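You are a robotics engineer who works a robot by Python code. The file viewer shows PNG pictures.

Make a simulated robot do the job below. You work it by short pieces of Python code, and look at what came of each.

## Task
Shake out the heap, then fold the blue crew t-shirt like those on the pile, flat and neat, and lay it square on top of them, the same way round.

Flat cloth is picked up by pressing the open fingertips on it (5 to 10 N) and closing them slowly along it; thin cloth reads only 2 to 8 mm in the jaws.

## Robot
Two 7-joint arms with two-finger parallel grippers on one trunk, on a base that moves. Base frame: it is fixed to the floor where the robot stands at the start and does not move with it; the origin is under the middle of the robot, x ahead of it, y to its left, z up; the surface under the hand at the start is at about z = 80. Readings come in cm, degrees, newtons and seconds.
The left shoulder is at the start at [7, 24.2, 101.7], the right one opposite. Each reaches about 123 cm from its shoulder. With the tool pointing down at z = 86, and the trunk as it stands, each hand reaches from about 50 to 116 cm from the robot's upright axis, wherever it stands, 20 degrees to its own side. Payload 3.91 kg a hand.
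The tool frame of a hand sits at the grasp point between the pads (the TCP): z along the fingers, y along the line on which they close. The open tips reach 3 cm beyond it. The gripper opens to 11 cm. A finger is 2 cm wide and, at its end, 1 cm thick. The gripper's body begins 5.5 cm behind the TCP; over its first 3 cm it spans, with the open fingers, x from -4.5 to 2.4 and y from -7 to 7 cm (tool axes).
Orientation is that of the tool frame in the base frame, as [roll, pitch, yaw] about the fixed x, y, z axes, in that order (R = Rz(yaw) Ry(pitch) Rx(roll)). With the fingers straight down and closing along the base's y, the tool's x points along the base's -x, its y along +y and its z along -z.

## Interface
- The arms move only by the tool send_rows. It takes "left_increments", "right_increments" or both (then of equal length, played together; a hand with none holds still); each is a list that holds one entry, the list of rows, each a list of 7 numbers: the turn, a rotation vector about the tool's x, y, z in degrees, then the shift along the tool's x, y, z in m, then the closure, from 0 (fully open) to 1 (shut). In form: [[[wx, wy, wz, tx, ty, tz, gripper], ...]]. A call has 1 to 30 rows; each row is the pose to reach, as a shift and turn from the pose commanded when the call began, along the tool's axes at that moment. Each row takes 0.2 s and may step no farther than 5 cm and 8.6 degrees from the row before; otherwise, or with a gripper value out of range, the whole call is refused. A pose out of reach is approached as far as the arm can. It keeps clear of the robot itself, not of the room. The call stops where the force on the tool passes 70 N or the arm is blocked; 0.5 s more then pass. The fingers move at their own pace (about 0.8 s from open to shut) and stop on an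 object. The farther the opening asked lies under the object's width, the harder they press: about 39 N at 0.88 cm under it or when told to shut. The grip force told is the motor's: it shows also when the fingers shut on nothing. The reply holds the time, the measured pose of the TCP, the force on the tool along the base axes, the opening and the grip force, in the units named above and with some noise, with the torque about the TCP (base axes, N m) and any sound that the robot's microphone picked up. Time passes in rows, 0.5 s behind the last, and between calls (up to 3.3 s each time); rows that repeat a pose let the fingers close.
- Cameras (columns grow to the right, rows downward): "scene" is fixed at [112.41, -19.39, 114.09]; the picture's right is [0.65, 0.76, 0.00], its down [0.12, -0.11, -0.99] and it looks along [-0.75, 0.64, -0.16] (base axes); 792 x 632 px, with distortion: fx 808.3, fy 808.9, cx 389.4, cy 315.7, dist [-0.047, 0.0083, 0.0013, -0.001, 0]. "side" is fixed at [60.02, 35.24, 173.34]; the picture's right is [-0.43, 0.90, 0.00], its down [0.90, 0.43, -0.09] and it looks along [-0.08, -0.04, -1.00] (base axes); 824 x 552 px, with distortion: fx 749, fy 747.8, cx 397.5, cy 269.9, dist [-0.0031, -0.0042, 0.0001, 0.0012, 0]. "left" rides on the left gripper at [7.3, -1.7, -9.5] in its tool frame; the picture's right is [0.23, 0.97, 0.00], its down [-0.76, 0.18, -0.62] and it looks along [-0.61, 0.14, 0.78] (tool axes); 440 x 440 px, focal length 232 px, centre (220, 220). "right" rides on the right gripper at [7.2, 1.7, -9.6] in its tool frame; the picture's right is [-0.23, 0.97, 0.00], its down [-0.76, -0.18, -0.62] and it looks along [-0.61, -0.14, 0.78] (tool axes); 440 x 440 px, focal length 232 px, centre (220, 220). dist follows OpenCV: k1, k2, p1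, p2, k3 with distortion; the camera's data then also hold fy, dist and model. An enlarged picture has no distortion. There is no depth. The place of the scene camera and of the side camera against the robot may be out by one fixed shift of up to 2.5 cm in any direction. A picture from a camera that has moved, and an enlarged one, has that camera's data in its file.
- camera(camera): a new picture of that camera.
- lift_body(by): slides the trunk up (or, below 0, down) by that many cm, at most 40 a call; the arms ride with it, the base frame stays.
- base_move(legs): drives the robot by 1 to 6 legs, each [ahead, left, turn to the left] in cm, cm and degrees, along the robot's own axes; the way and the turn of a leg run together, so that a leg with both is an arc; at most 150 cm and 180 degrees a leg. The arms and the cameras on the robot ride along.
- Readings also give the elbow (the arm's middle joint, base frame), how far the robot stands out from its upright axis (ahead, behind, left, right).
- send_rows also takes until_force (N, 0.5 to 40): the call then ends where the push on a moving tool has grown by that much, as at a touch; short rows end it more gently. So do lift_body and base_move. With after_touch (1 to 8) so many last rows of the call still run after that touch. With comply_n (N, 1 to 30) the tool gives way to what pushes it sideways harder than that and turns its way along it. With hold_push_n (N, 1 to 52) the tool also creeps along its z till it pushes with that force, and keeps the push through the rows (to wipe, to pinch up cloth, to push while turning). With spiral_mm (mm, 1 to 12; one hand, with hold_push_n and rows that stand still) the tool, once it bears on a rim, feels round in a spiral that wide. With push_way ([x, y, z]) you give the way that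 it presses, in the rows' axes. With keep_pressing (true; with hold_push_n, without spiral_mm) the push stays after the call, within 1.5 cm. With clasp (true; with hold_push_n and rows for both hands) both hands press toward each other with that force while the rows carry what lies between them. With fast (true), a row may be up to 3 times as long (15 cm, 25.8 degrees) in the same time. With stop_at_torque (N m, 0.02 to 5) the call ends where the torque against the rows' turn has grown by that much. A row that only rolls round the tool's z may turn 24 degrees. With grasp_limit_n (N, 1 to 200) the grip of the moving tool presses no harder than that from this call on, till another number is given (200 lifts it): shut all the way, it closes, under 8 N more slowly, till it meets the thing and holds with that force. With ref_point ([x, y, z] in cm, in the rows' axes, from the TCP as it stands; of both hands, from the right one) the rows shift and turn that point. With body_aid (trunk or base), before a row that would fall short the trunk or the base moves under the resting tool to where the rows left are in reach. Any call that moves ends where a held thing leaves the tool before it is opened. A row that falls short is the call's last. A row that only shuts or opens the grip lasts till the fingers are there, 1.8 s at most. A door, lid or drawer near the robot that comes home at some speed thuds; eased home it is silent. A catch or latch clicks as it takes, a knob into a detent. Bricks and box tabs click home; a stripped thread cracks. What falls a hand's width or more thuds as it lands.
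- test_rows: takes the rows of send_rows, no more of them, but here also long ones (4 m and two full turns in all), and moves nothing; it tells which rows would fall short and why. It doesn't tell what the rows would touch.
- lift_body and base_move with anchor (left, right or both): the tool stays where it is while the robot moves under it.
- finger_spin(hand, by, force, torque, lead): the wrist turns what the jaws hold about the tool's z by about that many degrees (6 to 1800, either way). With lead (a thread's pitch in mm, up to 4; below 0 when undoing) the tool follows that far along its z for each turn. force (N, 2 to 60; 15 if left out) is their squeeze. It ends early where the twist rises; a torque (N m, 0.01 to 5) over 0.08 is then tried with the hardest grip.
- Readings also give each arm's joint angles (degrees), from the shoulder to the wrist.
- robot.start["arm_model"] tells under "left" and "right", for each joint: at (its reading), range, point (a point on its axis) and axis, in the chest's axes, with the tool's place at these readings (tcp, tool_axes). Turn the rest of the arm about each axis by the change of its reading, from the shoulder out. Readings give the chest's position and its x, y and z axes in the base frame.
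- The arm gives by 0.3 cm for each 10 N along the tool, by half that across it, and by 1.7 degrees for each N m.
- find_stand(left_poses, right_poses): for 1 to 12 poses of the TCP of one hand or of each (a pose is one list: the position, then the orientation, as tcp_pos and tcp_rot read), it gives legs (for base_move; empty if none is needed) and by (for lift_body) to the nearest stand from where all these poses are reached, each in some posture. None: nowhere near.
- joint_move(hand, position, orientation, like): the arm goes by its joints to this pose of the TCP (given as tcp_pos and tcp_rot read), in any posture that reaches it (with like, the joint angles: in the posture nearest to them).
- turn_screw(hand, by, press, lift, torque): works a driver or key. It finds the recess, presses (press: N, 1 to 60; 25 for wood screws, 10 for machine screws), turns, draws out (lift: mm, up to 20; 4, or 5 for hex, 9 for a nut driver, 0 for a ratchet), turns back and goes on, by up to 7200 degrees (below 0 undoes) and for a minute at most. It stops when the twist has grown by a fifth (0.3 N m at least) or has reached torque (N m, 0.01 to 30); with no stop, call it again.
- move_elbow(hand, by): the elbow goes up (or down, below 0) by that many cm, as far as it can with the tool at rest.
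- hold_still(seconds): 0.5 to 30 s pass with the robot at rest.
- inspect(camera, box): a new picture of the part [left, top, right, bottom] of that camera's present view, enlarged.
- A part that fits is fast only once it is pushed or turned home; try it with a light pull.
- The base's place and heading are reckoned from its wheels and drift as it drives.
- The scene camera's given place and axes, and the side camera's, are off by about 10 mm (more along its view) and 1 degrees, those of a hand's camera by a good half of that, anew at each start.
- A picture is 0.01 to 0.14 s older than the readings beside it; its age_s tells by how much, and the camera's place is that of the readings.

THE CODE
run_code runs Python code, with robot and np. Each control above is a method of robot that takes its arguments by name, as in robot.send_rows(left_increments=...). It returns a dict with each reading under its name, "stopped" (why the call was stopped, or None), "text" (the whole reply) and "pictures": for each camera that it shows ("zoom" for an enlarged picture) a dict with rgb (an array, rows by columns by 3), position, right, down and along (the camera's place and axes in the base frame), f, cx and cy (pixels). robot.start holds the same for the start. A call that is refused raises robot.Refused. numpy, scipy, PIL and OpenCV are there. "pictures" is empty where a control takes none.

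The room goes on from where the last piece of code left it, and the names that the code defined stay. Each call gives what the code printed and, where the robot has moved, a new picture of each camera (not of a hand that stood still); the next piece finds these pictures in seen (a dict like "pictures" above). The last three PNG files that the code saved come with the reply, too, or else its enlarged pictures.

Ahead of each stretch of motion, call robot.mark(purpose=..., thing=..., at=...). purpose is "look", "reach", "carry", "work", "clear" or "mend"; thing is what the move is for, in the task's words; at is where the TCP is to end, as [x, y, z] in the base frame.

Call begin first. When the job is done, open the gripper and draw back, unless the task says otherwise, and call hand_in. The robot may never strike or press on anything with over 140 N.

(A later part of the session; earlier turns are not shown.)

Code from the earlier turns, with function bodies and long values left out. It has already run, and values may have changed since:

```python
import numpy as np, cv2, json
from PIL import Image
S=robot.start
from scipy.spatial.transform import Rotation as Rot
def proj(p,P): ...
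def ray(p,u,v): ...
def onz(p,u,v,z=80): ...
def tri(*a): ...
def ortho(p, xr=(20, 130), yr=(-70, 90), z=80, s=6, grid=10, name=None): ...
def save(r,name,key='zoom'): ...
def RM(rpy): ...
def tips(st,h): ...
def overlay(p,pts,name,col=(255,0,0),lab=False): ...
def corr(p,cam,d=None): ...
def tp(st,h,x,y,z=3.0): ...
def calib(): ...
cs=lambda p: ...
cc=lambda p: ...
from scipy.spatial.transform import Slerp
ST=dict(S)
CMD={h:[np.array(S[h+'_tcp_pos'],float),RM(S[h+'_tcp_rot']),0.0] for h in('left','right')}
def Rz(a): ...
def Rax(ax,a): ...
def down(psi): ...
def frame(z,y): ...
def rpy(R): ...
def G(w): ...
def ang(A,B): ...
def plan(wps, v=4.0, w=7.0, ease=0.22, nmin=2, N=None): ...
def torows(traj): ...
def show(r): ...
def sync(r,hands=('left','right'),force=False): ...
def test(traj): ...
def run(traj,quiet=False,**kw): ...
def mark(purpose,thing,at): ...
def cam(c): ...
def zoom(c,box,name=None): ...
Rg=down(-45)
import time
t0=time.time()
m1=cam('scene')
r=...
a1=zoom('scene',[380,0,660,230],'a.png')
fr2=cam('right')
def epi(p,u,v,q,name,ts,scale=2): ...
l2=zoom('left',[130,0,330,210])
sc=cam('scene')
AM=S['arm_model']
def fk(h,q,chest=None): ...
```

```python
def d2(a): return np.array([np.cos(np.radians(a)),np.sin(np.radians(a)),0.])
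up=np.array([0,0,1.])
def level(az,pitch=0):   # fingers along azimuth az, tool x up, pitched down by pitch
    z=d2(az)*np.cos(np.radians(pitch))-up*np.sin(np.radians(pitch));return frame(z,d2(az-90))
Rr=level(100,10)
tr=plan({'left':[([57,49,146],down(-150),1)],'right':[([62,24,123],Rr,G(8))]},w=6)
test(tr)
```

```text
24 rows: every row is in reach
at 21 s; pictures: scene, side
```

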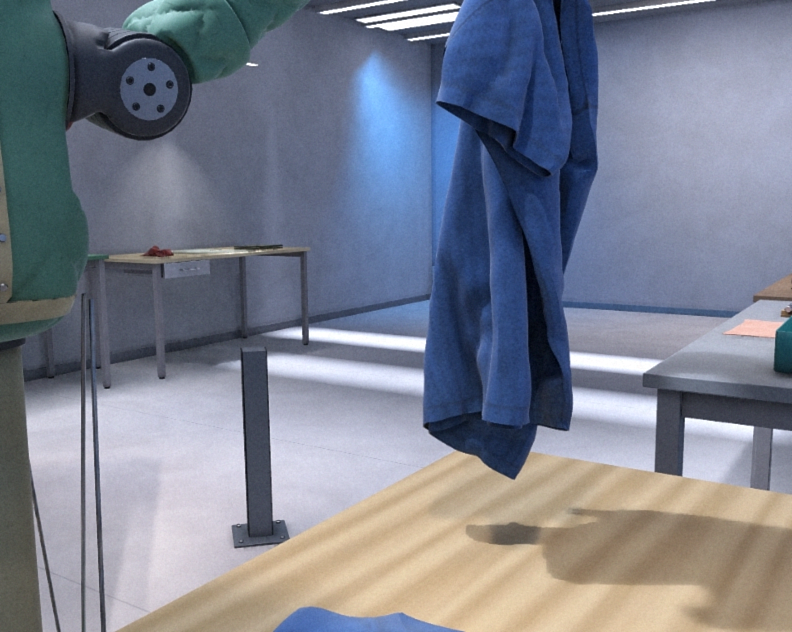

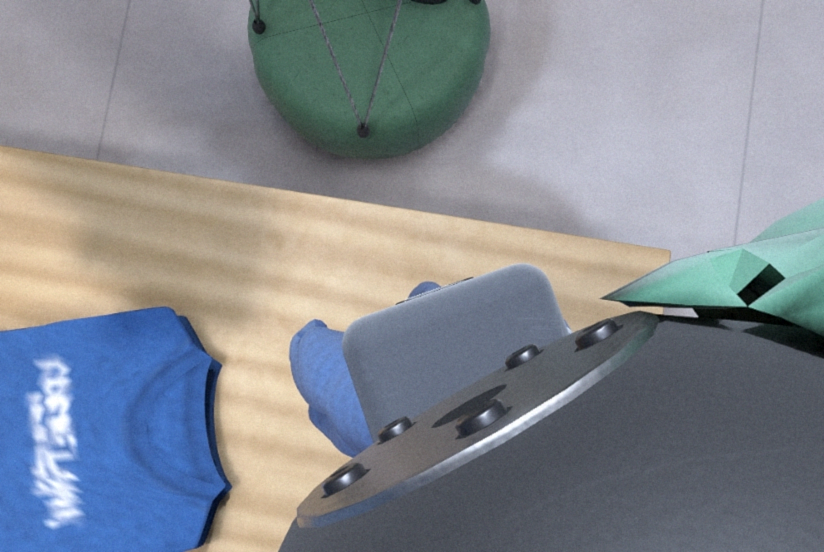

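```python
mark('reach','blue crew t-shirt (first shoulder)',[59,43,122])
Rr=level(100,0)
tr=plan({'left':[([57,49,146],down(-150),1)],'right':[([62,24,124],Rr,G(8))]},w=6)
r=run(tr)
a1=zoom('scene',[380,0,680,240],'a.png')
a2=zoom('right',[90,0,350,260],'b.png')
a3=zoom('side',[380,150,680,350],'c.png')
```

```text
t 27.6 stopped: None
  left [56.94, 48.89, 146.05] [-179.9, -0.3, 29.9] F [0.1, -0.1, -1.4] w 0.61 gf 10.0 q [-16.0, 110.9, 44.7, 111.2, 119.0, -106.1, -113.8] el [15.5, 73.8, 149.9]
  right [61.78, 23.9, 124.25] [118.6, -89.7, 161.3] F [0.0, 0.3, -0.1] w 7.9 gf 0.0 q [75.7, 25.4, -79.4, 112.3, -40.2, 17.4, -59.8] el [56.0, -44.2, 117.9]
at 28 s; pictures: scene, right, left, side, a.png, b.png, c.png
```

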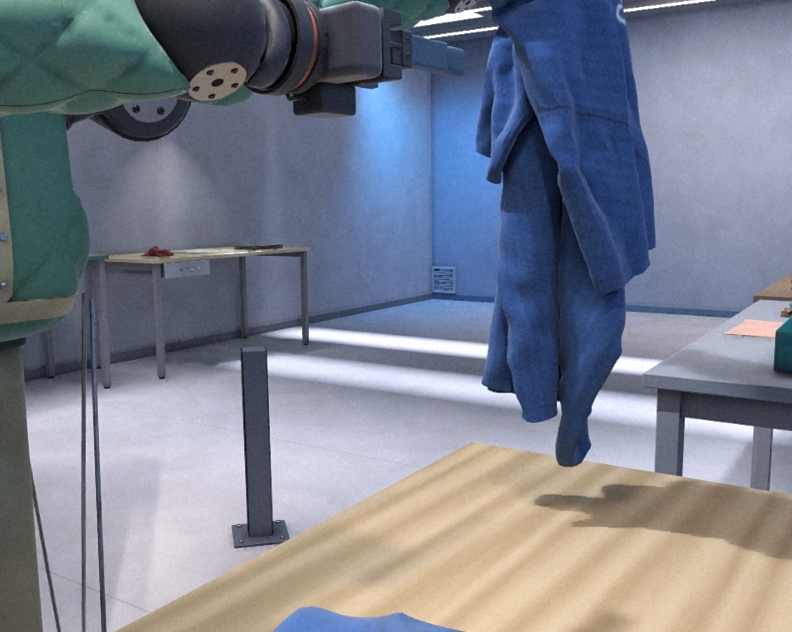

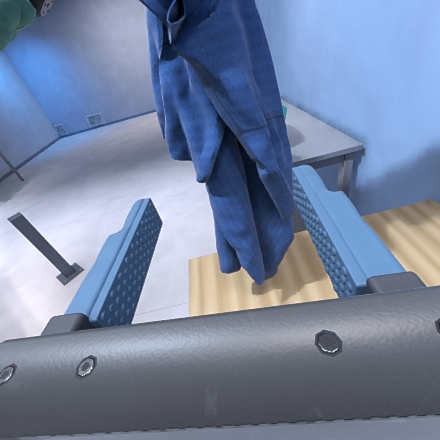

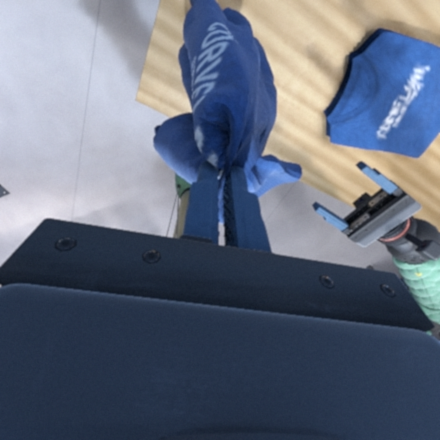

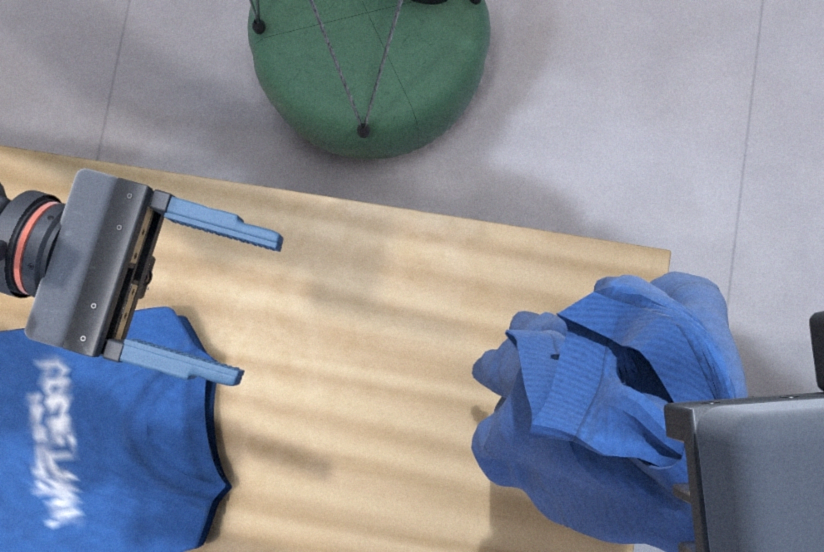

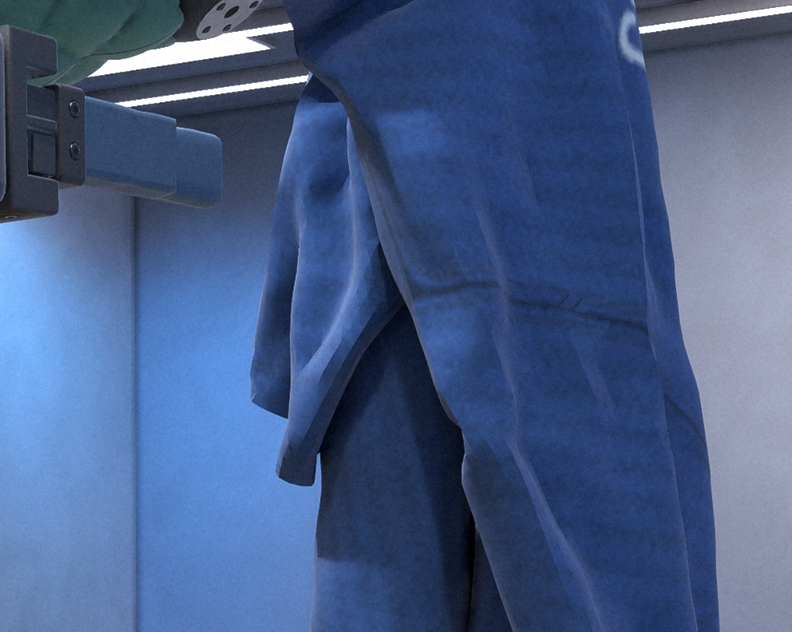

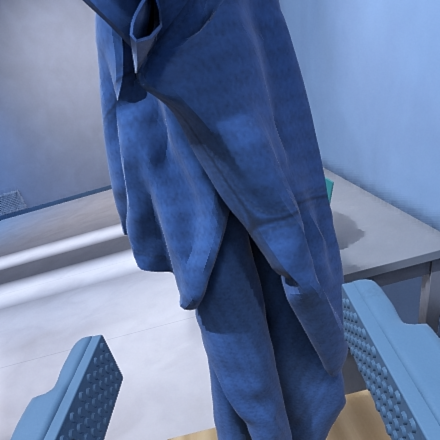

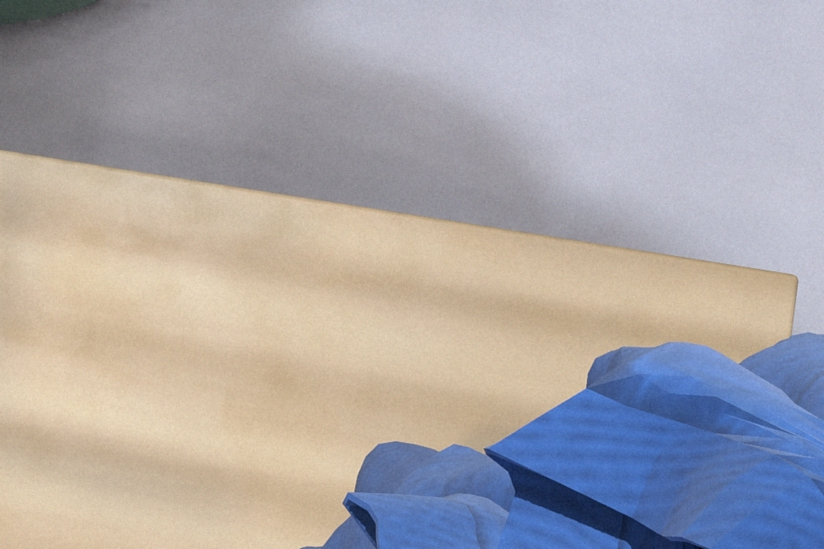

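```python
a1=zoom('scene',[470,0,660,190],'a.png')
a2=zoom('right',[170,40,300,170],'b.png')
a3=zoom('side',[450,260,780,552],'c.png')
print(robot.hold_still.__doc__ if hasattr(robot.hold_still,'__doc__') else '')
```

```text
None
at 28 s; pictures: a.png, b.png, c.png
```

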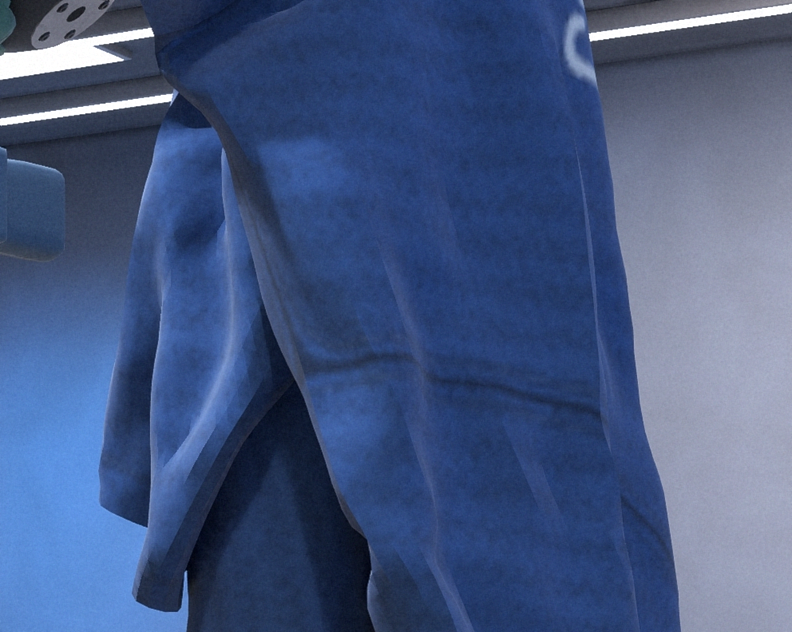

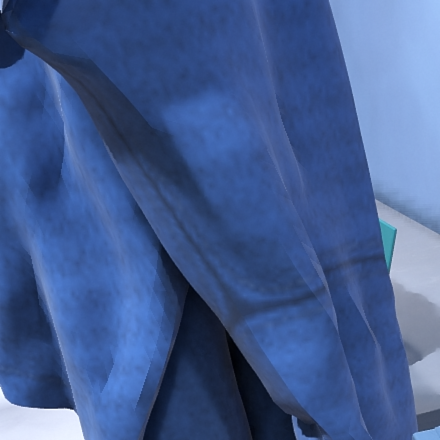

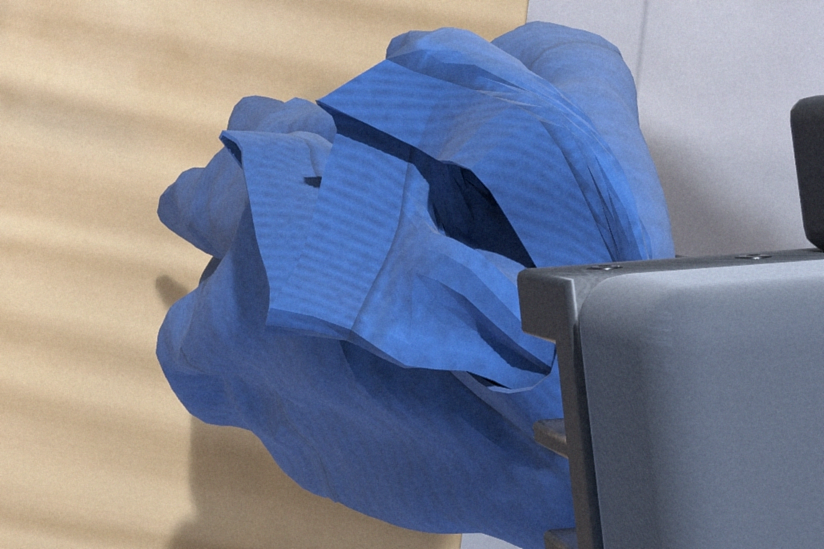

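```python
sh=tri((a1,308,365),(a2,243,316));print('shoulder',sh)
print('neck base',tri((a1,160,68),(a2,8,30)))
print('seam',tri((a1,215,100),(a2,85,60)))
print('ridge',tri((a1,425,368),(a2,325,287)))
print('kink',tri((a1,368,545),(a2,297,420)))
print('armhole far',tri((a1,598,415),(a2,380,260)))
q=a3
overlay(q,[sh[0]],'a.png')
l2=zoom('left',[150,20,320,210]);overlay(l2,[sh[0]],'b.png')
epi(a1,598,415,a2,'c.png',np.arange(76,92,2))
```

```text
shoulder (array([ 60.5,  43.4, 122.1]), [np.float64(0.018743680579150074), np.float64(0.018743680579138246)])
neck base (array([ 55.33,  42.61, 131.32]), [np.float64(0.14103727833811602), np.float64(0.14103727833810967)])
seam (array([ 57.21,  42.99, 130.15]), [np.float64(0.15441000749514838), np.float64(0.1544100074951986)])
ridge (array([ 63.23,  45.36, 121.93]), [np.float64(0.053217861892789174), np.float64(0.053217861892777135)])
kink (array([ 61.6 ,  45.11, 117.  ]), [np.float64(0.13969329358407825), np.float64(0.13969329358408367)])
armhole far (array([ 65.26,  51.08, 120.77]), [np.float64(0.06425370850874429), np.float64(0.06425370850872426)])
0 [ 69.6   44.49 120.02]
1 [ 68.5   46.15 120.2 ]
2 [ 67.4   47.81 120.37]
3 [ 66.29  49.47 120.54]
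4 [ 65.19  51.12 120.72]
5 [ 64.08  52.78 120.89]
6 [ 62.98  54.44 121.07]
7 [ 61.88  56.1  121.24]
at 28 s; pictures: a.png, b.png, c.png
```

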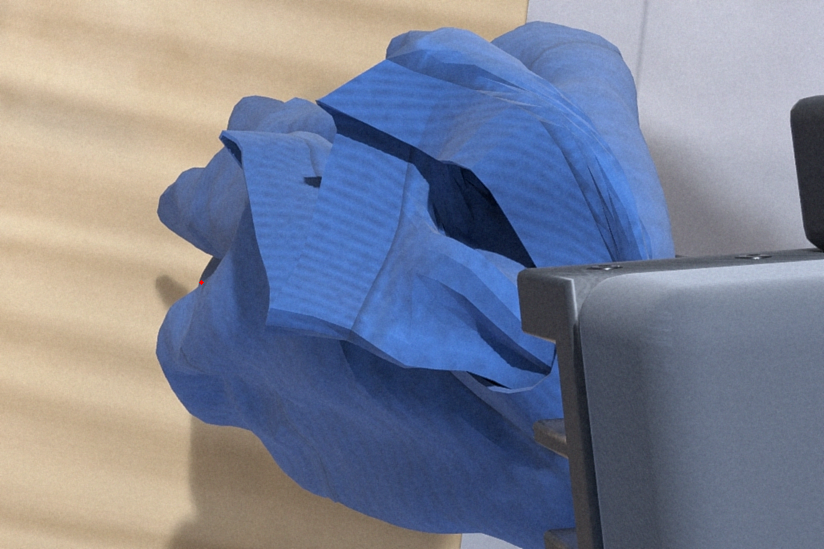

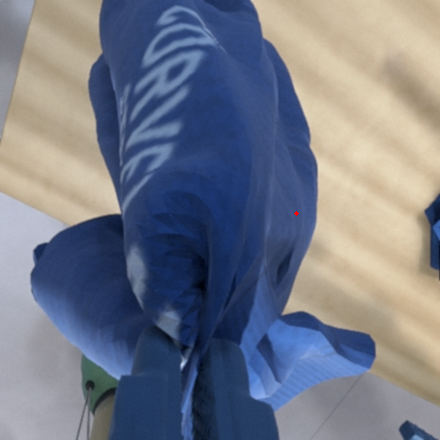

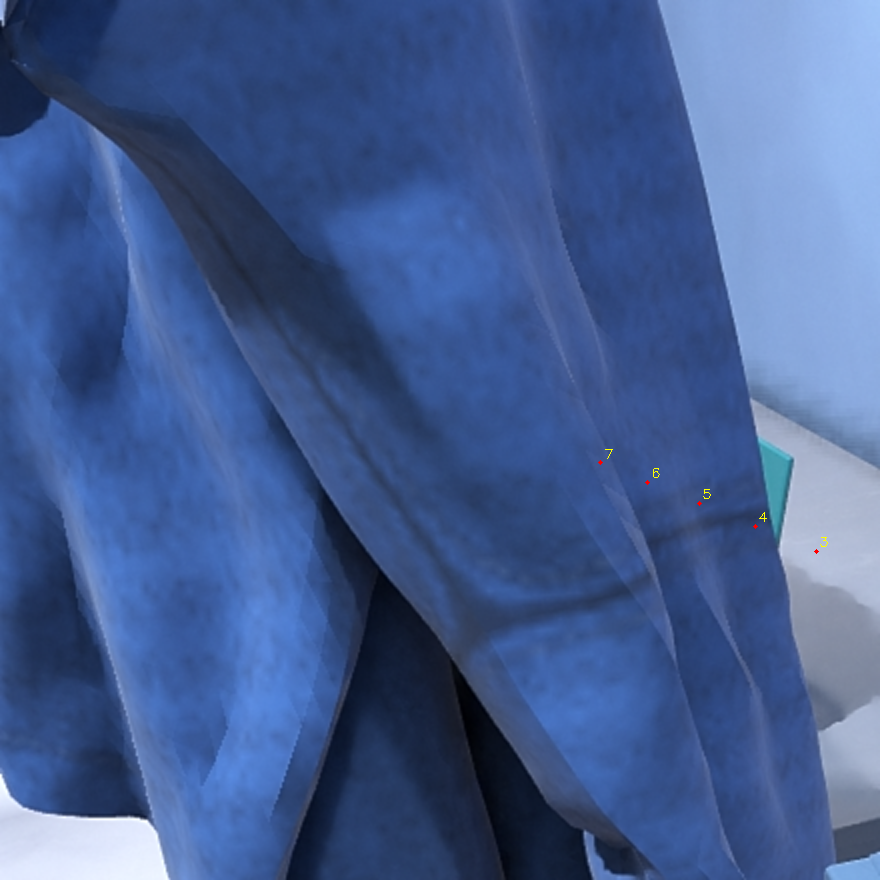

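```python
SH=sh[0];seam=np.array([-0.38,-0.05,0.92]);seam/=np.linalg.norm(seam)
def edgeframe(az,xdir):
    x=np.array(xdir,float);x/=np.linalg.norm(x);z=d2(az);z=z-x*(z@x);z/=np.linalg.norm(z);return np.c_[x,np.cross(z,x),z]
Rr=edgeframe(62,seam);print(Rr)
tr=plan({'right':[(SH-9*Rr[:,2],Rr,G(4.5))]},v=3,w=6)
t=test(tr)
if 'every row' in t['text']:
    r=run(tr)
    a1=zoom('scene',[450,0,660,200],'a.png')
    a2=zoom('right',[120,20,320,220]);overlay(a2,[SH],'b.png')
    a3=zoom('side',[350,240,650,500],'c.png')
```

```text
[[-0.38  0.84  0.39]
 [-0.05 -0.44  0.89]
 [ 0.92  0.32  0.21]]
10 rows: every row is in reach
t 30.6 stopped: None
  left [56.96, 48.85, 146.06] [-179.9, -0.3, 29.9] F [-0.1, 0.1, -1.7] w 0.61 gf 10.6 q [-16.1, 111.1, 44.7, 111.2, 119.1, -106.0, -113.7] el [15.6, 73.8, 150.1]
  right [56.78, 35.18, 120.49] [56.8, -67.3, -172.9] F [-0.3, 0.2, -0.6] w 4.6 gf 0.1 q [89.9, 9.1, -104.7, 117.7, -36.2, -50.0, -80.4] el [61.0, -29.3, 128.7]
at 31 s; pictures: scene, right, side, a.png, b.png, c.png
```

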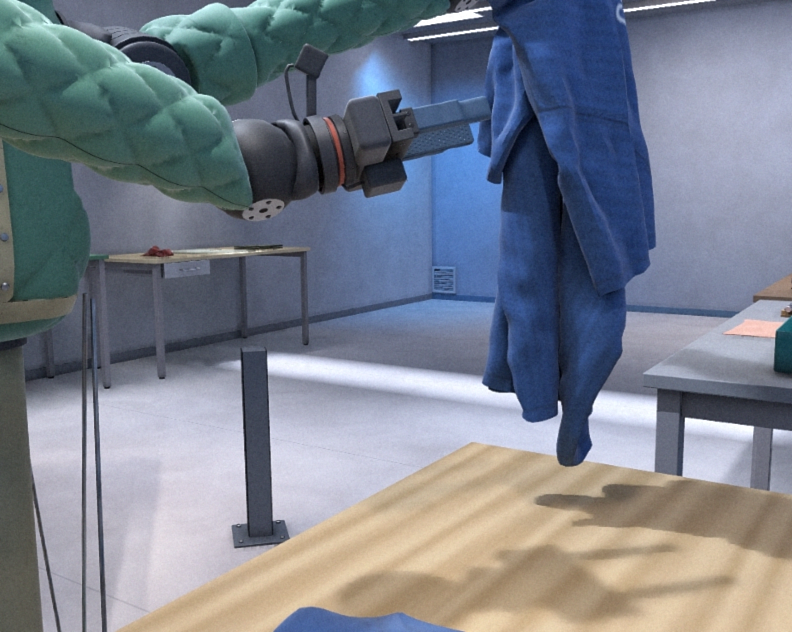

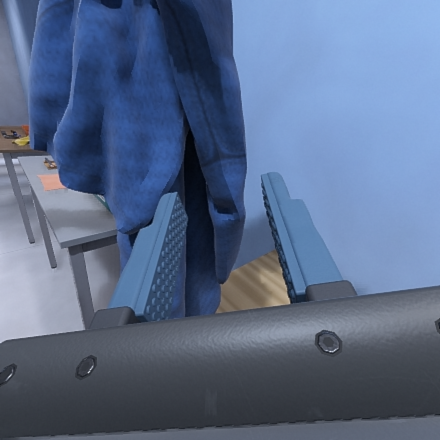

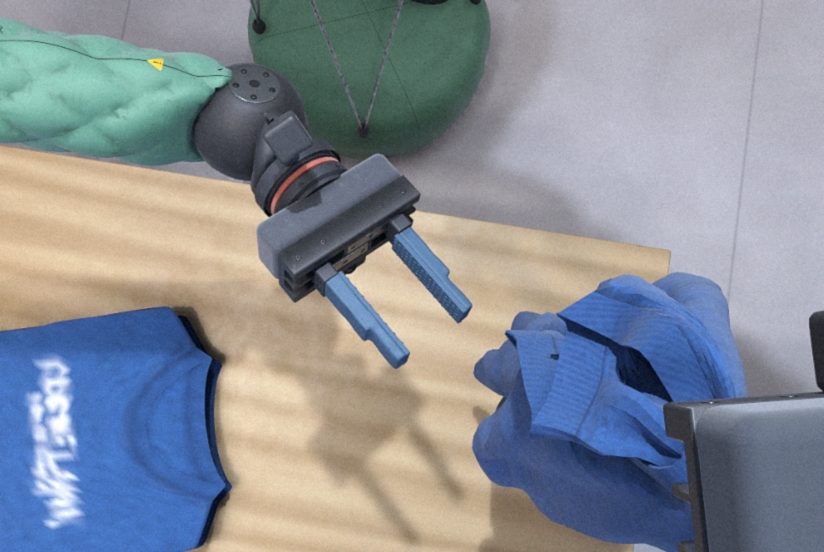

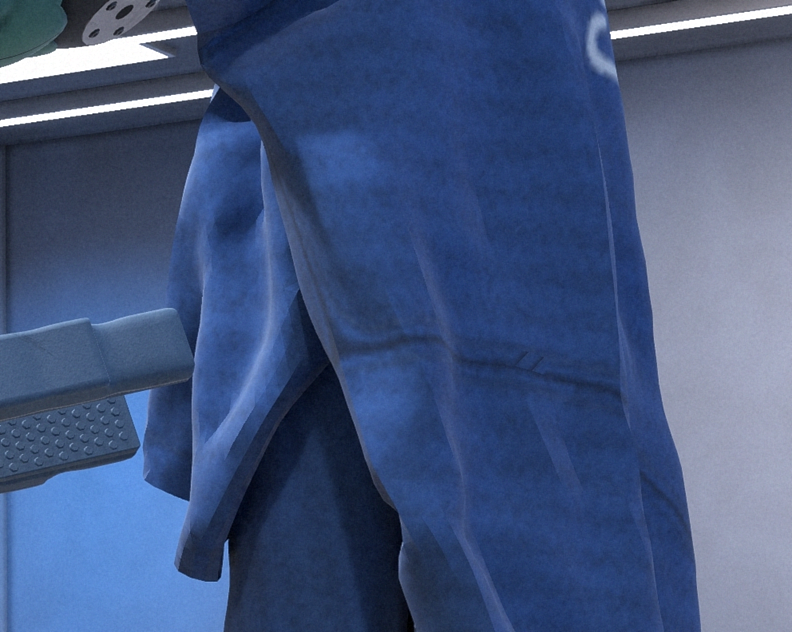

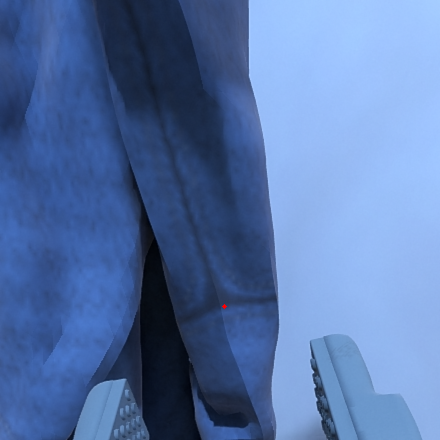

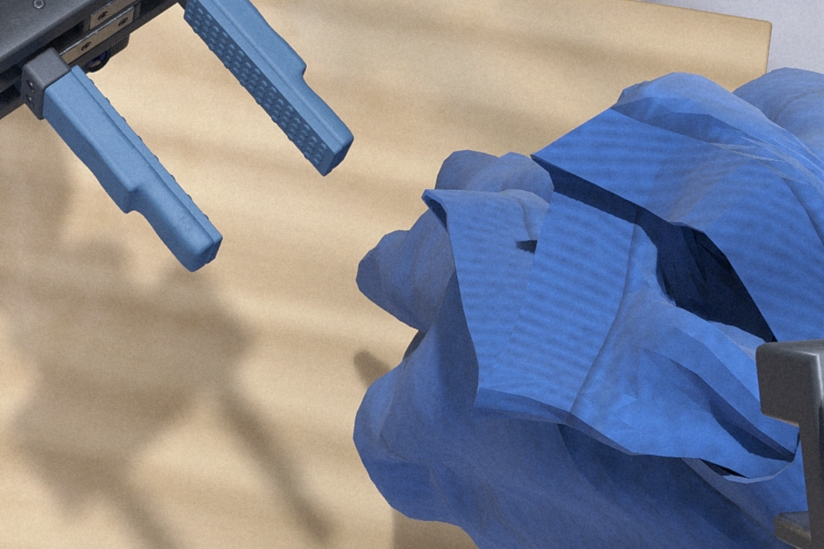

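```python
def intool(h,X): return CMD[h][1].T@(np.array(X)-CMD[h][0])
def tooldepth(h,p,u,v,z):
    d=ray(p,u,v);o=intool(h,p['position']);dd=CMD[h][1].T@d;return o+dd*(z-o[2])/dd[2]
s2=tri((a1,337,347),(a2,212,303));print(s2,intool('right',s2[0]))
for nm,u,v,z in[('seam',212,303,9),('inner sil',180,322,9.5),('inner sil up',160,265,9.5),('neighbour',142,320,9),('neighbour',142,270,9),('neighbour',142,270,11),('outer',277,300,12),('outer',272,200,11)]:
    print(nm,tooldepth('right',a2,u,v,z))
print(tri((a1,300,300),(a2,143,235)))
```

```text
(array([ 60.1 ,  43.57, 122.15]), [np.float64(0.022581236763135865), np.float64(0.022581236763172034)]) [ 0.19 -0.39  9.01]
seam [ 0.22 -0.38  9.  ]
inner sil [-0.45 -1.78  9.5 ]
inner sil up [ 1.78 -1.88  9.5 ]
neighbour [ 0.16 -3.02  9.  ]
neighbour [ 1.92 -2.44  9.  ]
neighbour [ 1.27 -2.88 11.  ]
outer [-1.53  1.98 12.  ]
outer [ 2.61  2.35 11.  ]
(array([ 57.76,  44.58, 124.02]), [np.float64(0.16314172249159006), np.float64(0.16314172249156503)])
at 31 s; pictures: none, as the robot has not moved
```

```python
p,R,g=CMD['right']
tgt=p+R@np.array([0.2,0.35,8.9])
tr=plan({'right':[(p+R@np.array([0.2,0.35,4]),R,g),(tgt,R,g)]},v=2.0)
r=run(tr,quiet=True)
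a2=zoom('right',[120,80,320,280],'a.png')
r=run({'right':[(tgt,R,1.0)]})
a3=zoom('right',[120,80,320,280],'b.png')
a1=zoom('scene',[450,0,660,200],'c.png')
```

```text
t 34.1 stopped: None
  left [56.95, 48.92, 146.05] [-179.9, -0.3, 29.9] F [0.4, -0.1, -1.7] w 0.61 gf 11.0 q [-16.0, 111.3, 44.8, 111.0, 119.3, -106.1, -113.7] el [15.6, 73.7, 150.0]
  right [60.53, 43.06, 122.61] [56.8, -67.3, -172.9] F [-0.1, 0.1, -0.3] w 0.26 gf 39.2 q [91.2, 2.1, -102.3, 107.1, -33.7, -46.0, -78.6] el [61.2, -22.6, 129.8]
at 35 s; pictures: scene, right, side, a.png, b.png, c.png
```

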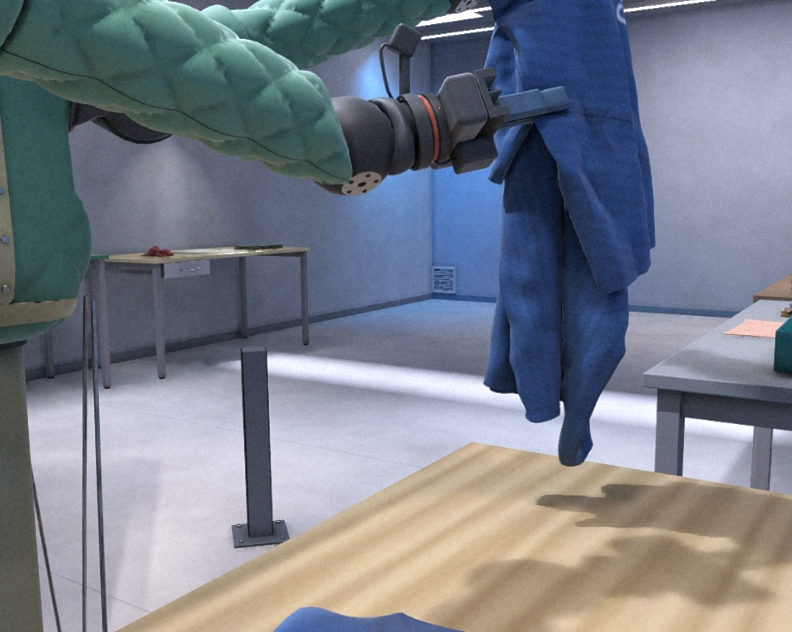

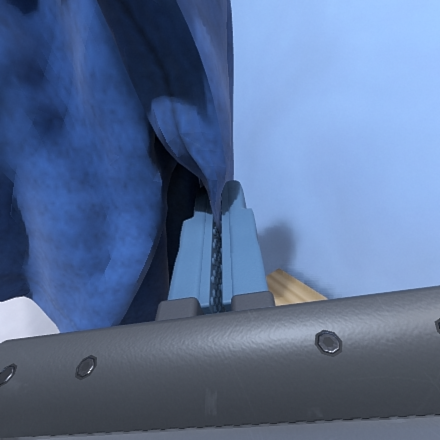

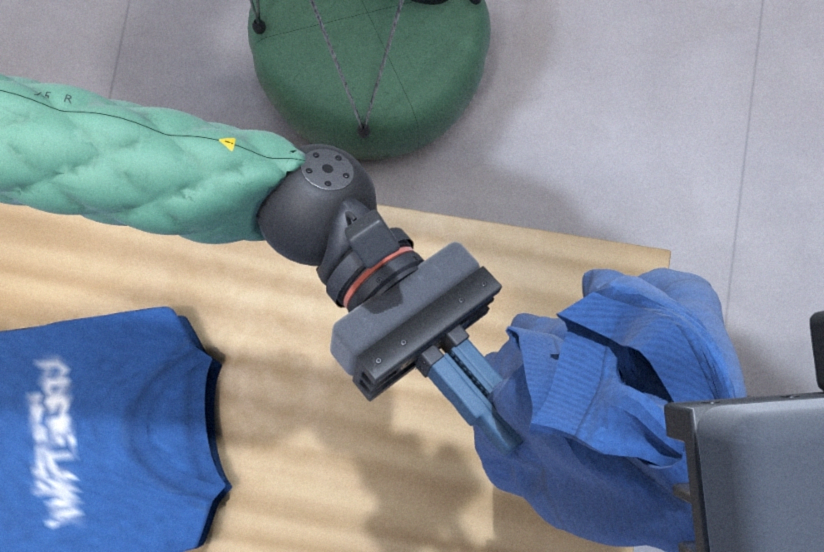

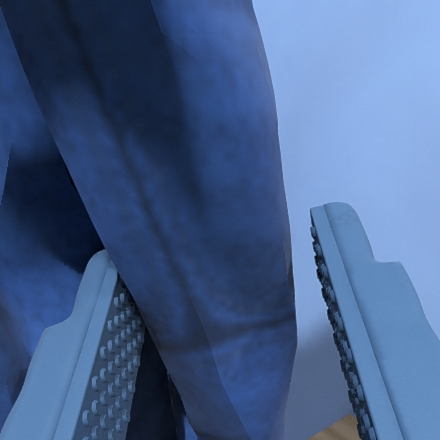

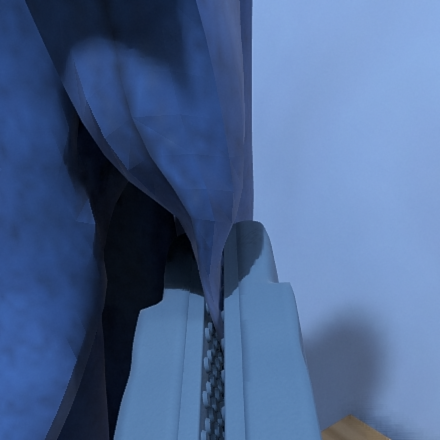

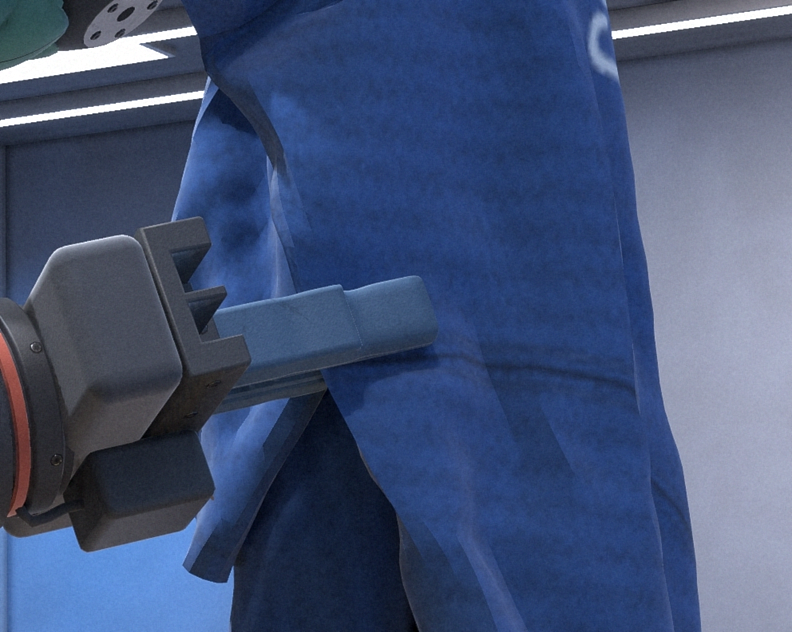

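```python
def leveld(az,pitch=0):   # fingers along az, tool x down
    z=d2(az)*np.cos(np.radians(pitch))-up*np.sin(np.radians(pitch));return frame(z,d2(az+90))
def slerp(A,B,t): return Slerp([0,1],Rot.from_matrix([A,B]))(t).as_matrix()
Rd=down(-55);R0=CMD['right'][1]
trA=plan({'right':[([64,35.5,131],slerp(R0,Rd,0.45),1),([67,36,146],Rd,1)],
          'left':[([55.5,52,143],down(-115),1),([56.5,52.5,136],down(-80),1)]},v=3,w=6.5)
test(trA)
print([round(float(np.linalg.norm((a[0]+3*a[1][:,2])-(b[0]+3*b[1][:,2]))),1) for a,b in zip(trA['left'],trA['right'])])
sv={h:list(CMD[h]) for h in CMD}
for h in CMD: CMD[h]=list(trA[h][-1])
trB=plan({'right':[([68,37,148],Rd,1),([69,38,150],Rd,1)],'left':[([51,60,128],slerp(down(-70),leveld(-50),0.35),G(6)),([53,58,110],leveld(-50),G(6))]},v=3.5,w=7)
for h in CMD: CMD[h]=sv[h]
test({h:trA[h]+trB[h] for h in trA})
```

```text
22 rows: every row is in reach
[20.8, 20.7, 20.6, 20.4, 20.3, 20.3, 20.4, 20.4, 20.2, 19.9, 19.4, 19.0, 18.6, 18.5, 18.5, 18.8, 19.3, 20.1, 20.8, 21.4, 21.8, 22.0]
40 rows: every row is in reach
at 35 s; pictures: scene, side
```

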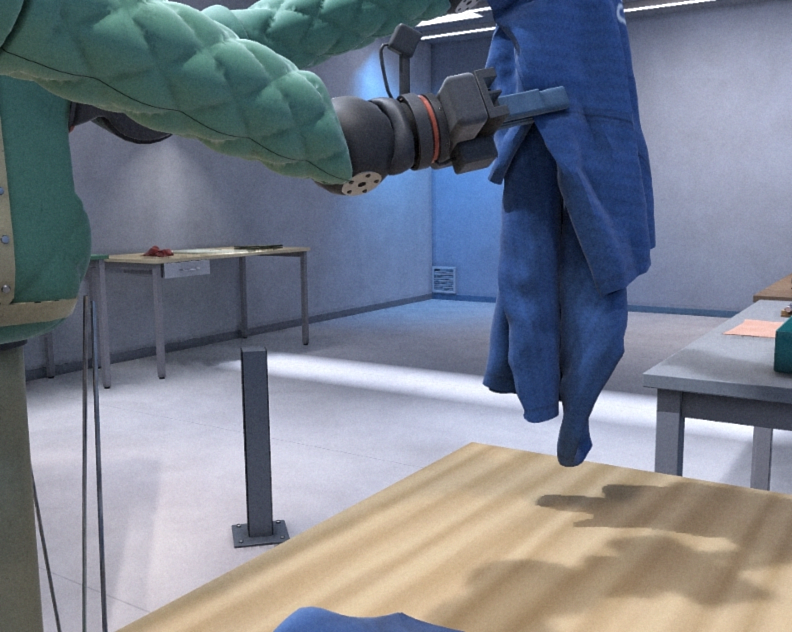

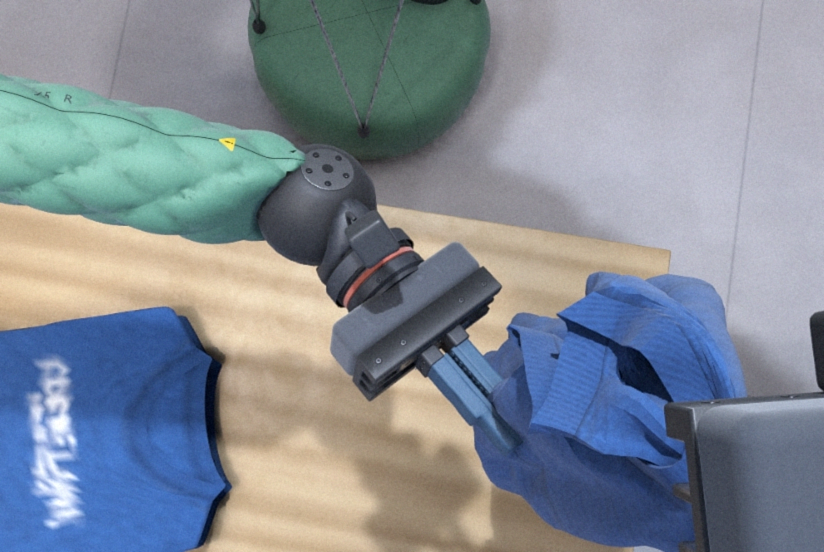

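```python
mark('work','shake out the heap (hang it from one shoulder)',[67,36,146])
r=run(trA)
m=cam('right');Image.fromarray(m['rgb']).save('a.png')
if not r['stopped'] and r['right_gripper_width']>0.1:
    mark('reach','blue crew t-shirt (second shoulder)',[63,43,110])
    p,R,_=CMD['left']
    r=run({'left':[(p,R,G(5))]},quiet=True)
    trB=plan({'right':[([68,37,148],Rd,1),([69,38,150],Rd,1)],'left':[([51,60,128],slerp(down(-70),leveld(-50),0.35),G(6)),([53,58,110],leveld(-50),G(6))]},v=3.5,w=7)
    r=run(trB)
    a1=zoom('scene',[420,0,720,330],'b.png')
    a2=zoom('left',[80,0,360,280],'c.png')
```

```text
t 39.8 stopped: None
  left [56.55, 52.35, 136.24] [179.4, 0.2, 100.0] F [2.6, -5.9, 2.4] w 0.43 gf 38.8 q [-12.3, 104.4, 34.2, 116.4, 111.8, -101.4, -45.5] el [13.3, 76.1, 144.2]
  right [66.79, 36.01, 146.22] [179.9, -0.1, 124.9] F [-3.0, 5.9, -4.1] w 0.26 gf 39.3 q [140.9, -13.2, -117.8, 67.1, -28.7, 82.3, -62.2] el [41.1, -8.7, 168.9]
t 45.4 stopped: None
  left [53.03, 57.94, 110.06] [68.4, 89.7, 18.3] F [-0.2, -0.2, 0.0] w 6.02 gf 0.0 q [-6.7, 27.1, 45.4, 116.7, 112.7, -80.0, -52.4] el [4.1, 51.3, 82.7]
  right [68.86, 37.93, 150.36] [179.9, 0.0, 124.9] F [-0.2, 0.2, -1.6] w 0.26 gf 39.2 q [137.8, -16.0, -114.3, 56.3, -32.1, 90.0, -63.1] el [42.4, -6.1, 166.4]
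at 46 s; pictures: scene, right, left, side, a.png, b.png, c.png
```

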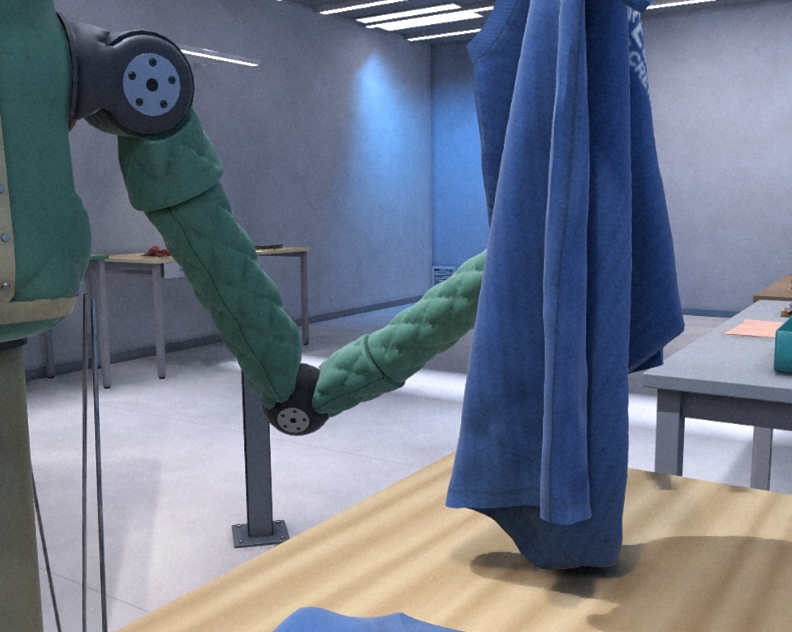

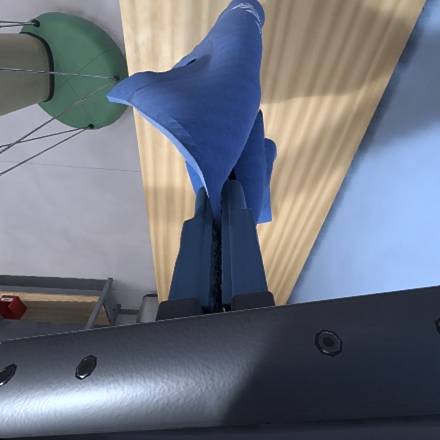

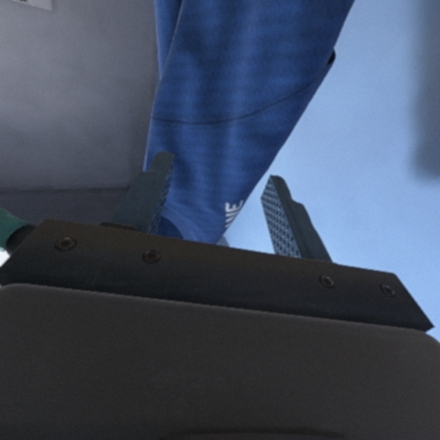

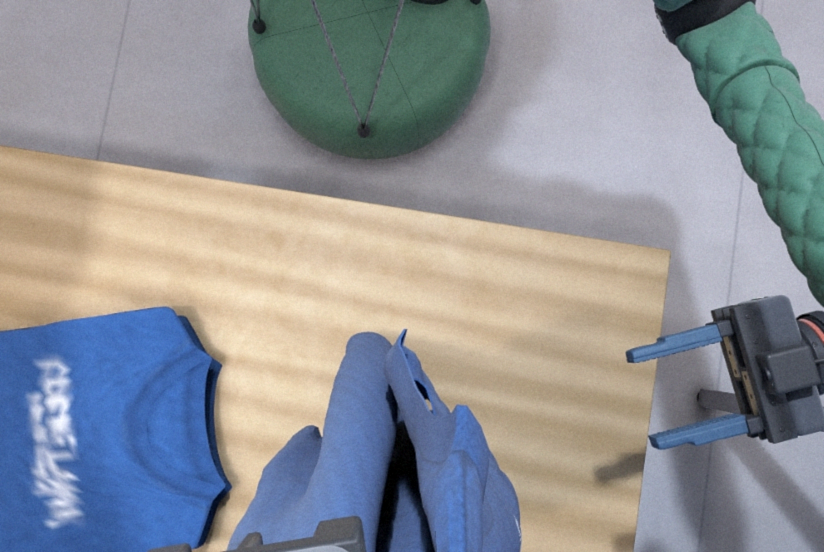

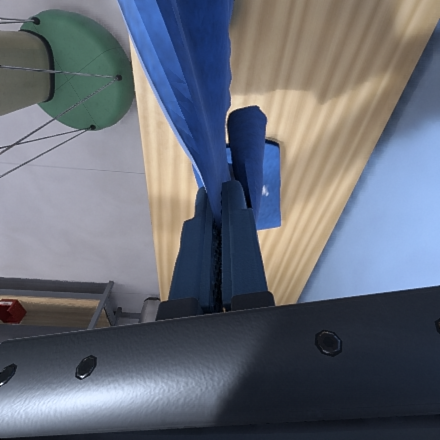

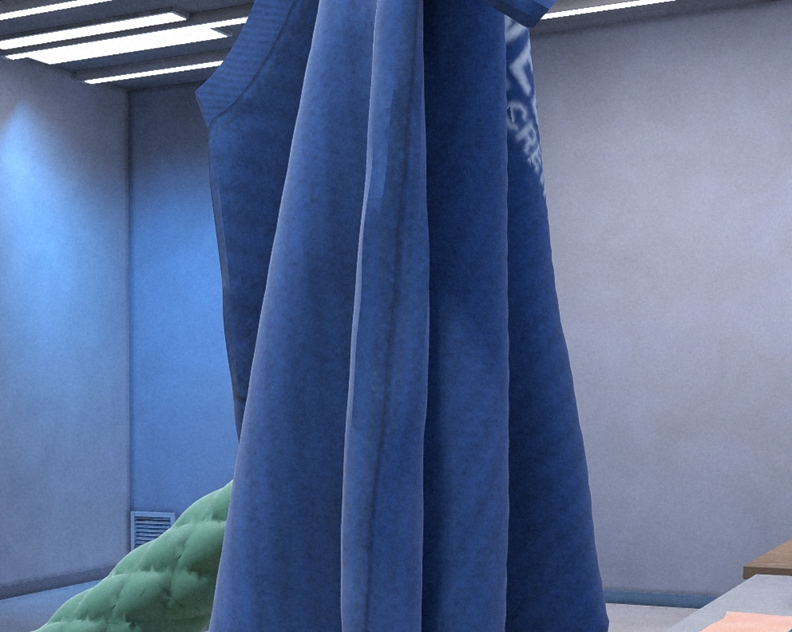

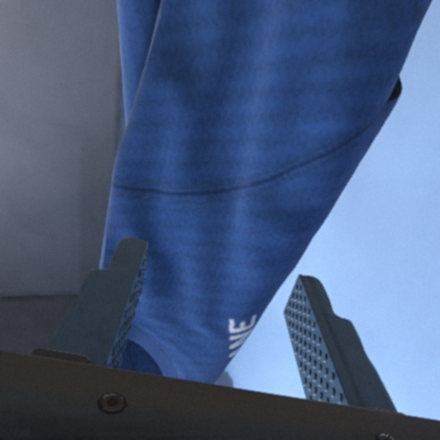

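```python
a1=zoom('scene',[440,120,580,260],'a.png')
a2=zoom('left',[110,60,230,180],'b.png')
a3=zoom('side',[330,310,530,510],'c.png')
```

```text
at 46 s; pictures: a.png, b.png, c.png
```

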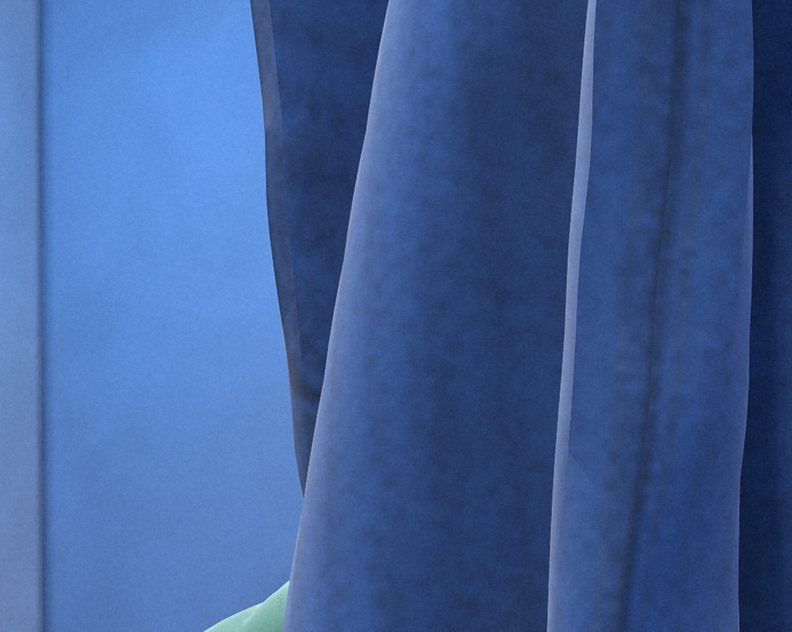

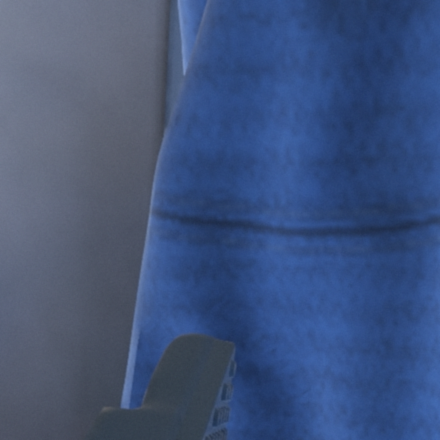

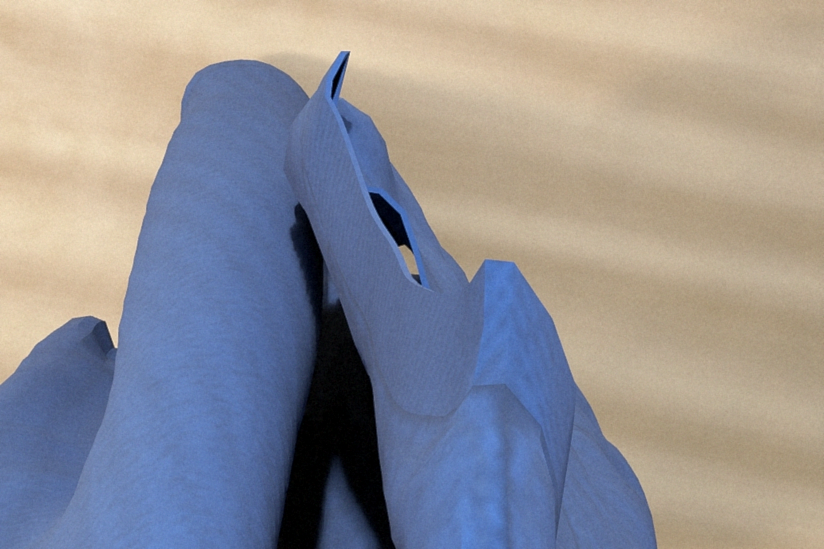

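```python
s3=tri((a1,293,375),(a2,150,212));print(s3)
def curve_tri(p,uv,q,poly):
    # point uv in p against a polyline in q
    best=None;poly=np.array(poly,float)
    for i in range(len(poly)-1):
        for t in np.linspace(0,1,40):
            w=poly[i]*(1-t)+poly[i+1]*t;X,e=tri((p,*uv),(q,*w))
            if best is None or e[0]<best[1]: best=(X,e[0])
    return best
edgeL=[(186,70),(160,152),(150,212),(138,295),(121,405)]
for uv in[(268,200),(280,300),(298,450),(303,490)]: print(curve_tri(a1,uv,a2,edgeL))
sc=cam('scene');print('neck',tri((sc,467,46),(a3,346,52)))
pts=[s3[0]]+[s3[0]+t*d2(a) for a in(40,) for t in (3,6,9)]
overlay(a3,pts,'a.png',lab=True)
# armhole seam depth along the left camera rays
epi(a2,300,231,a3,'b.png',np.arange(24,36,1.5),scale=1)
```

```text
(array([ 59.87,  36.93, 113.18]), [np.float64(0.0010890748083525346), np.float64(0.0010890748083415534)])
(array([ 60.05,  35.93, 116.69]), np.float64(0.0086504024802524))
(array([ 60.  ,  36.4 , 114.71]), np.float64(0.00934283726233677))
(array([ 60.2 ,  36.74, 111.65]), np.float64(0.006809483769418776))
(array([ 60.4 ,  36.7 , 110.85]), np.float64(0.007741436710320995))
neck (array([ 58.32,  35.76, 127.35]), [np.float64(0.012291242462030701), np.float64(0.012291242462015382)])
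0 [ 58.96  46.54 110.15]
1 [ 59.83  45.4  110.6 ]
2 [ 60.7   44.26 111.05]
3 [ 61.57  43.13 111.5 ]
4 [ 62.44  41.99 111.94]
5 [ 63.3   40.85 112.39]
6 [ 64.17  39.71 112.84]
7 [ 65.04  38.57 113.29]
at 46 s; pictures: a.png, b.png
```

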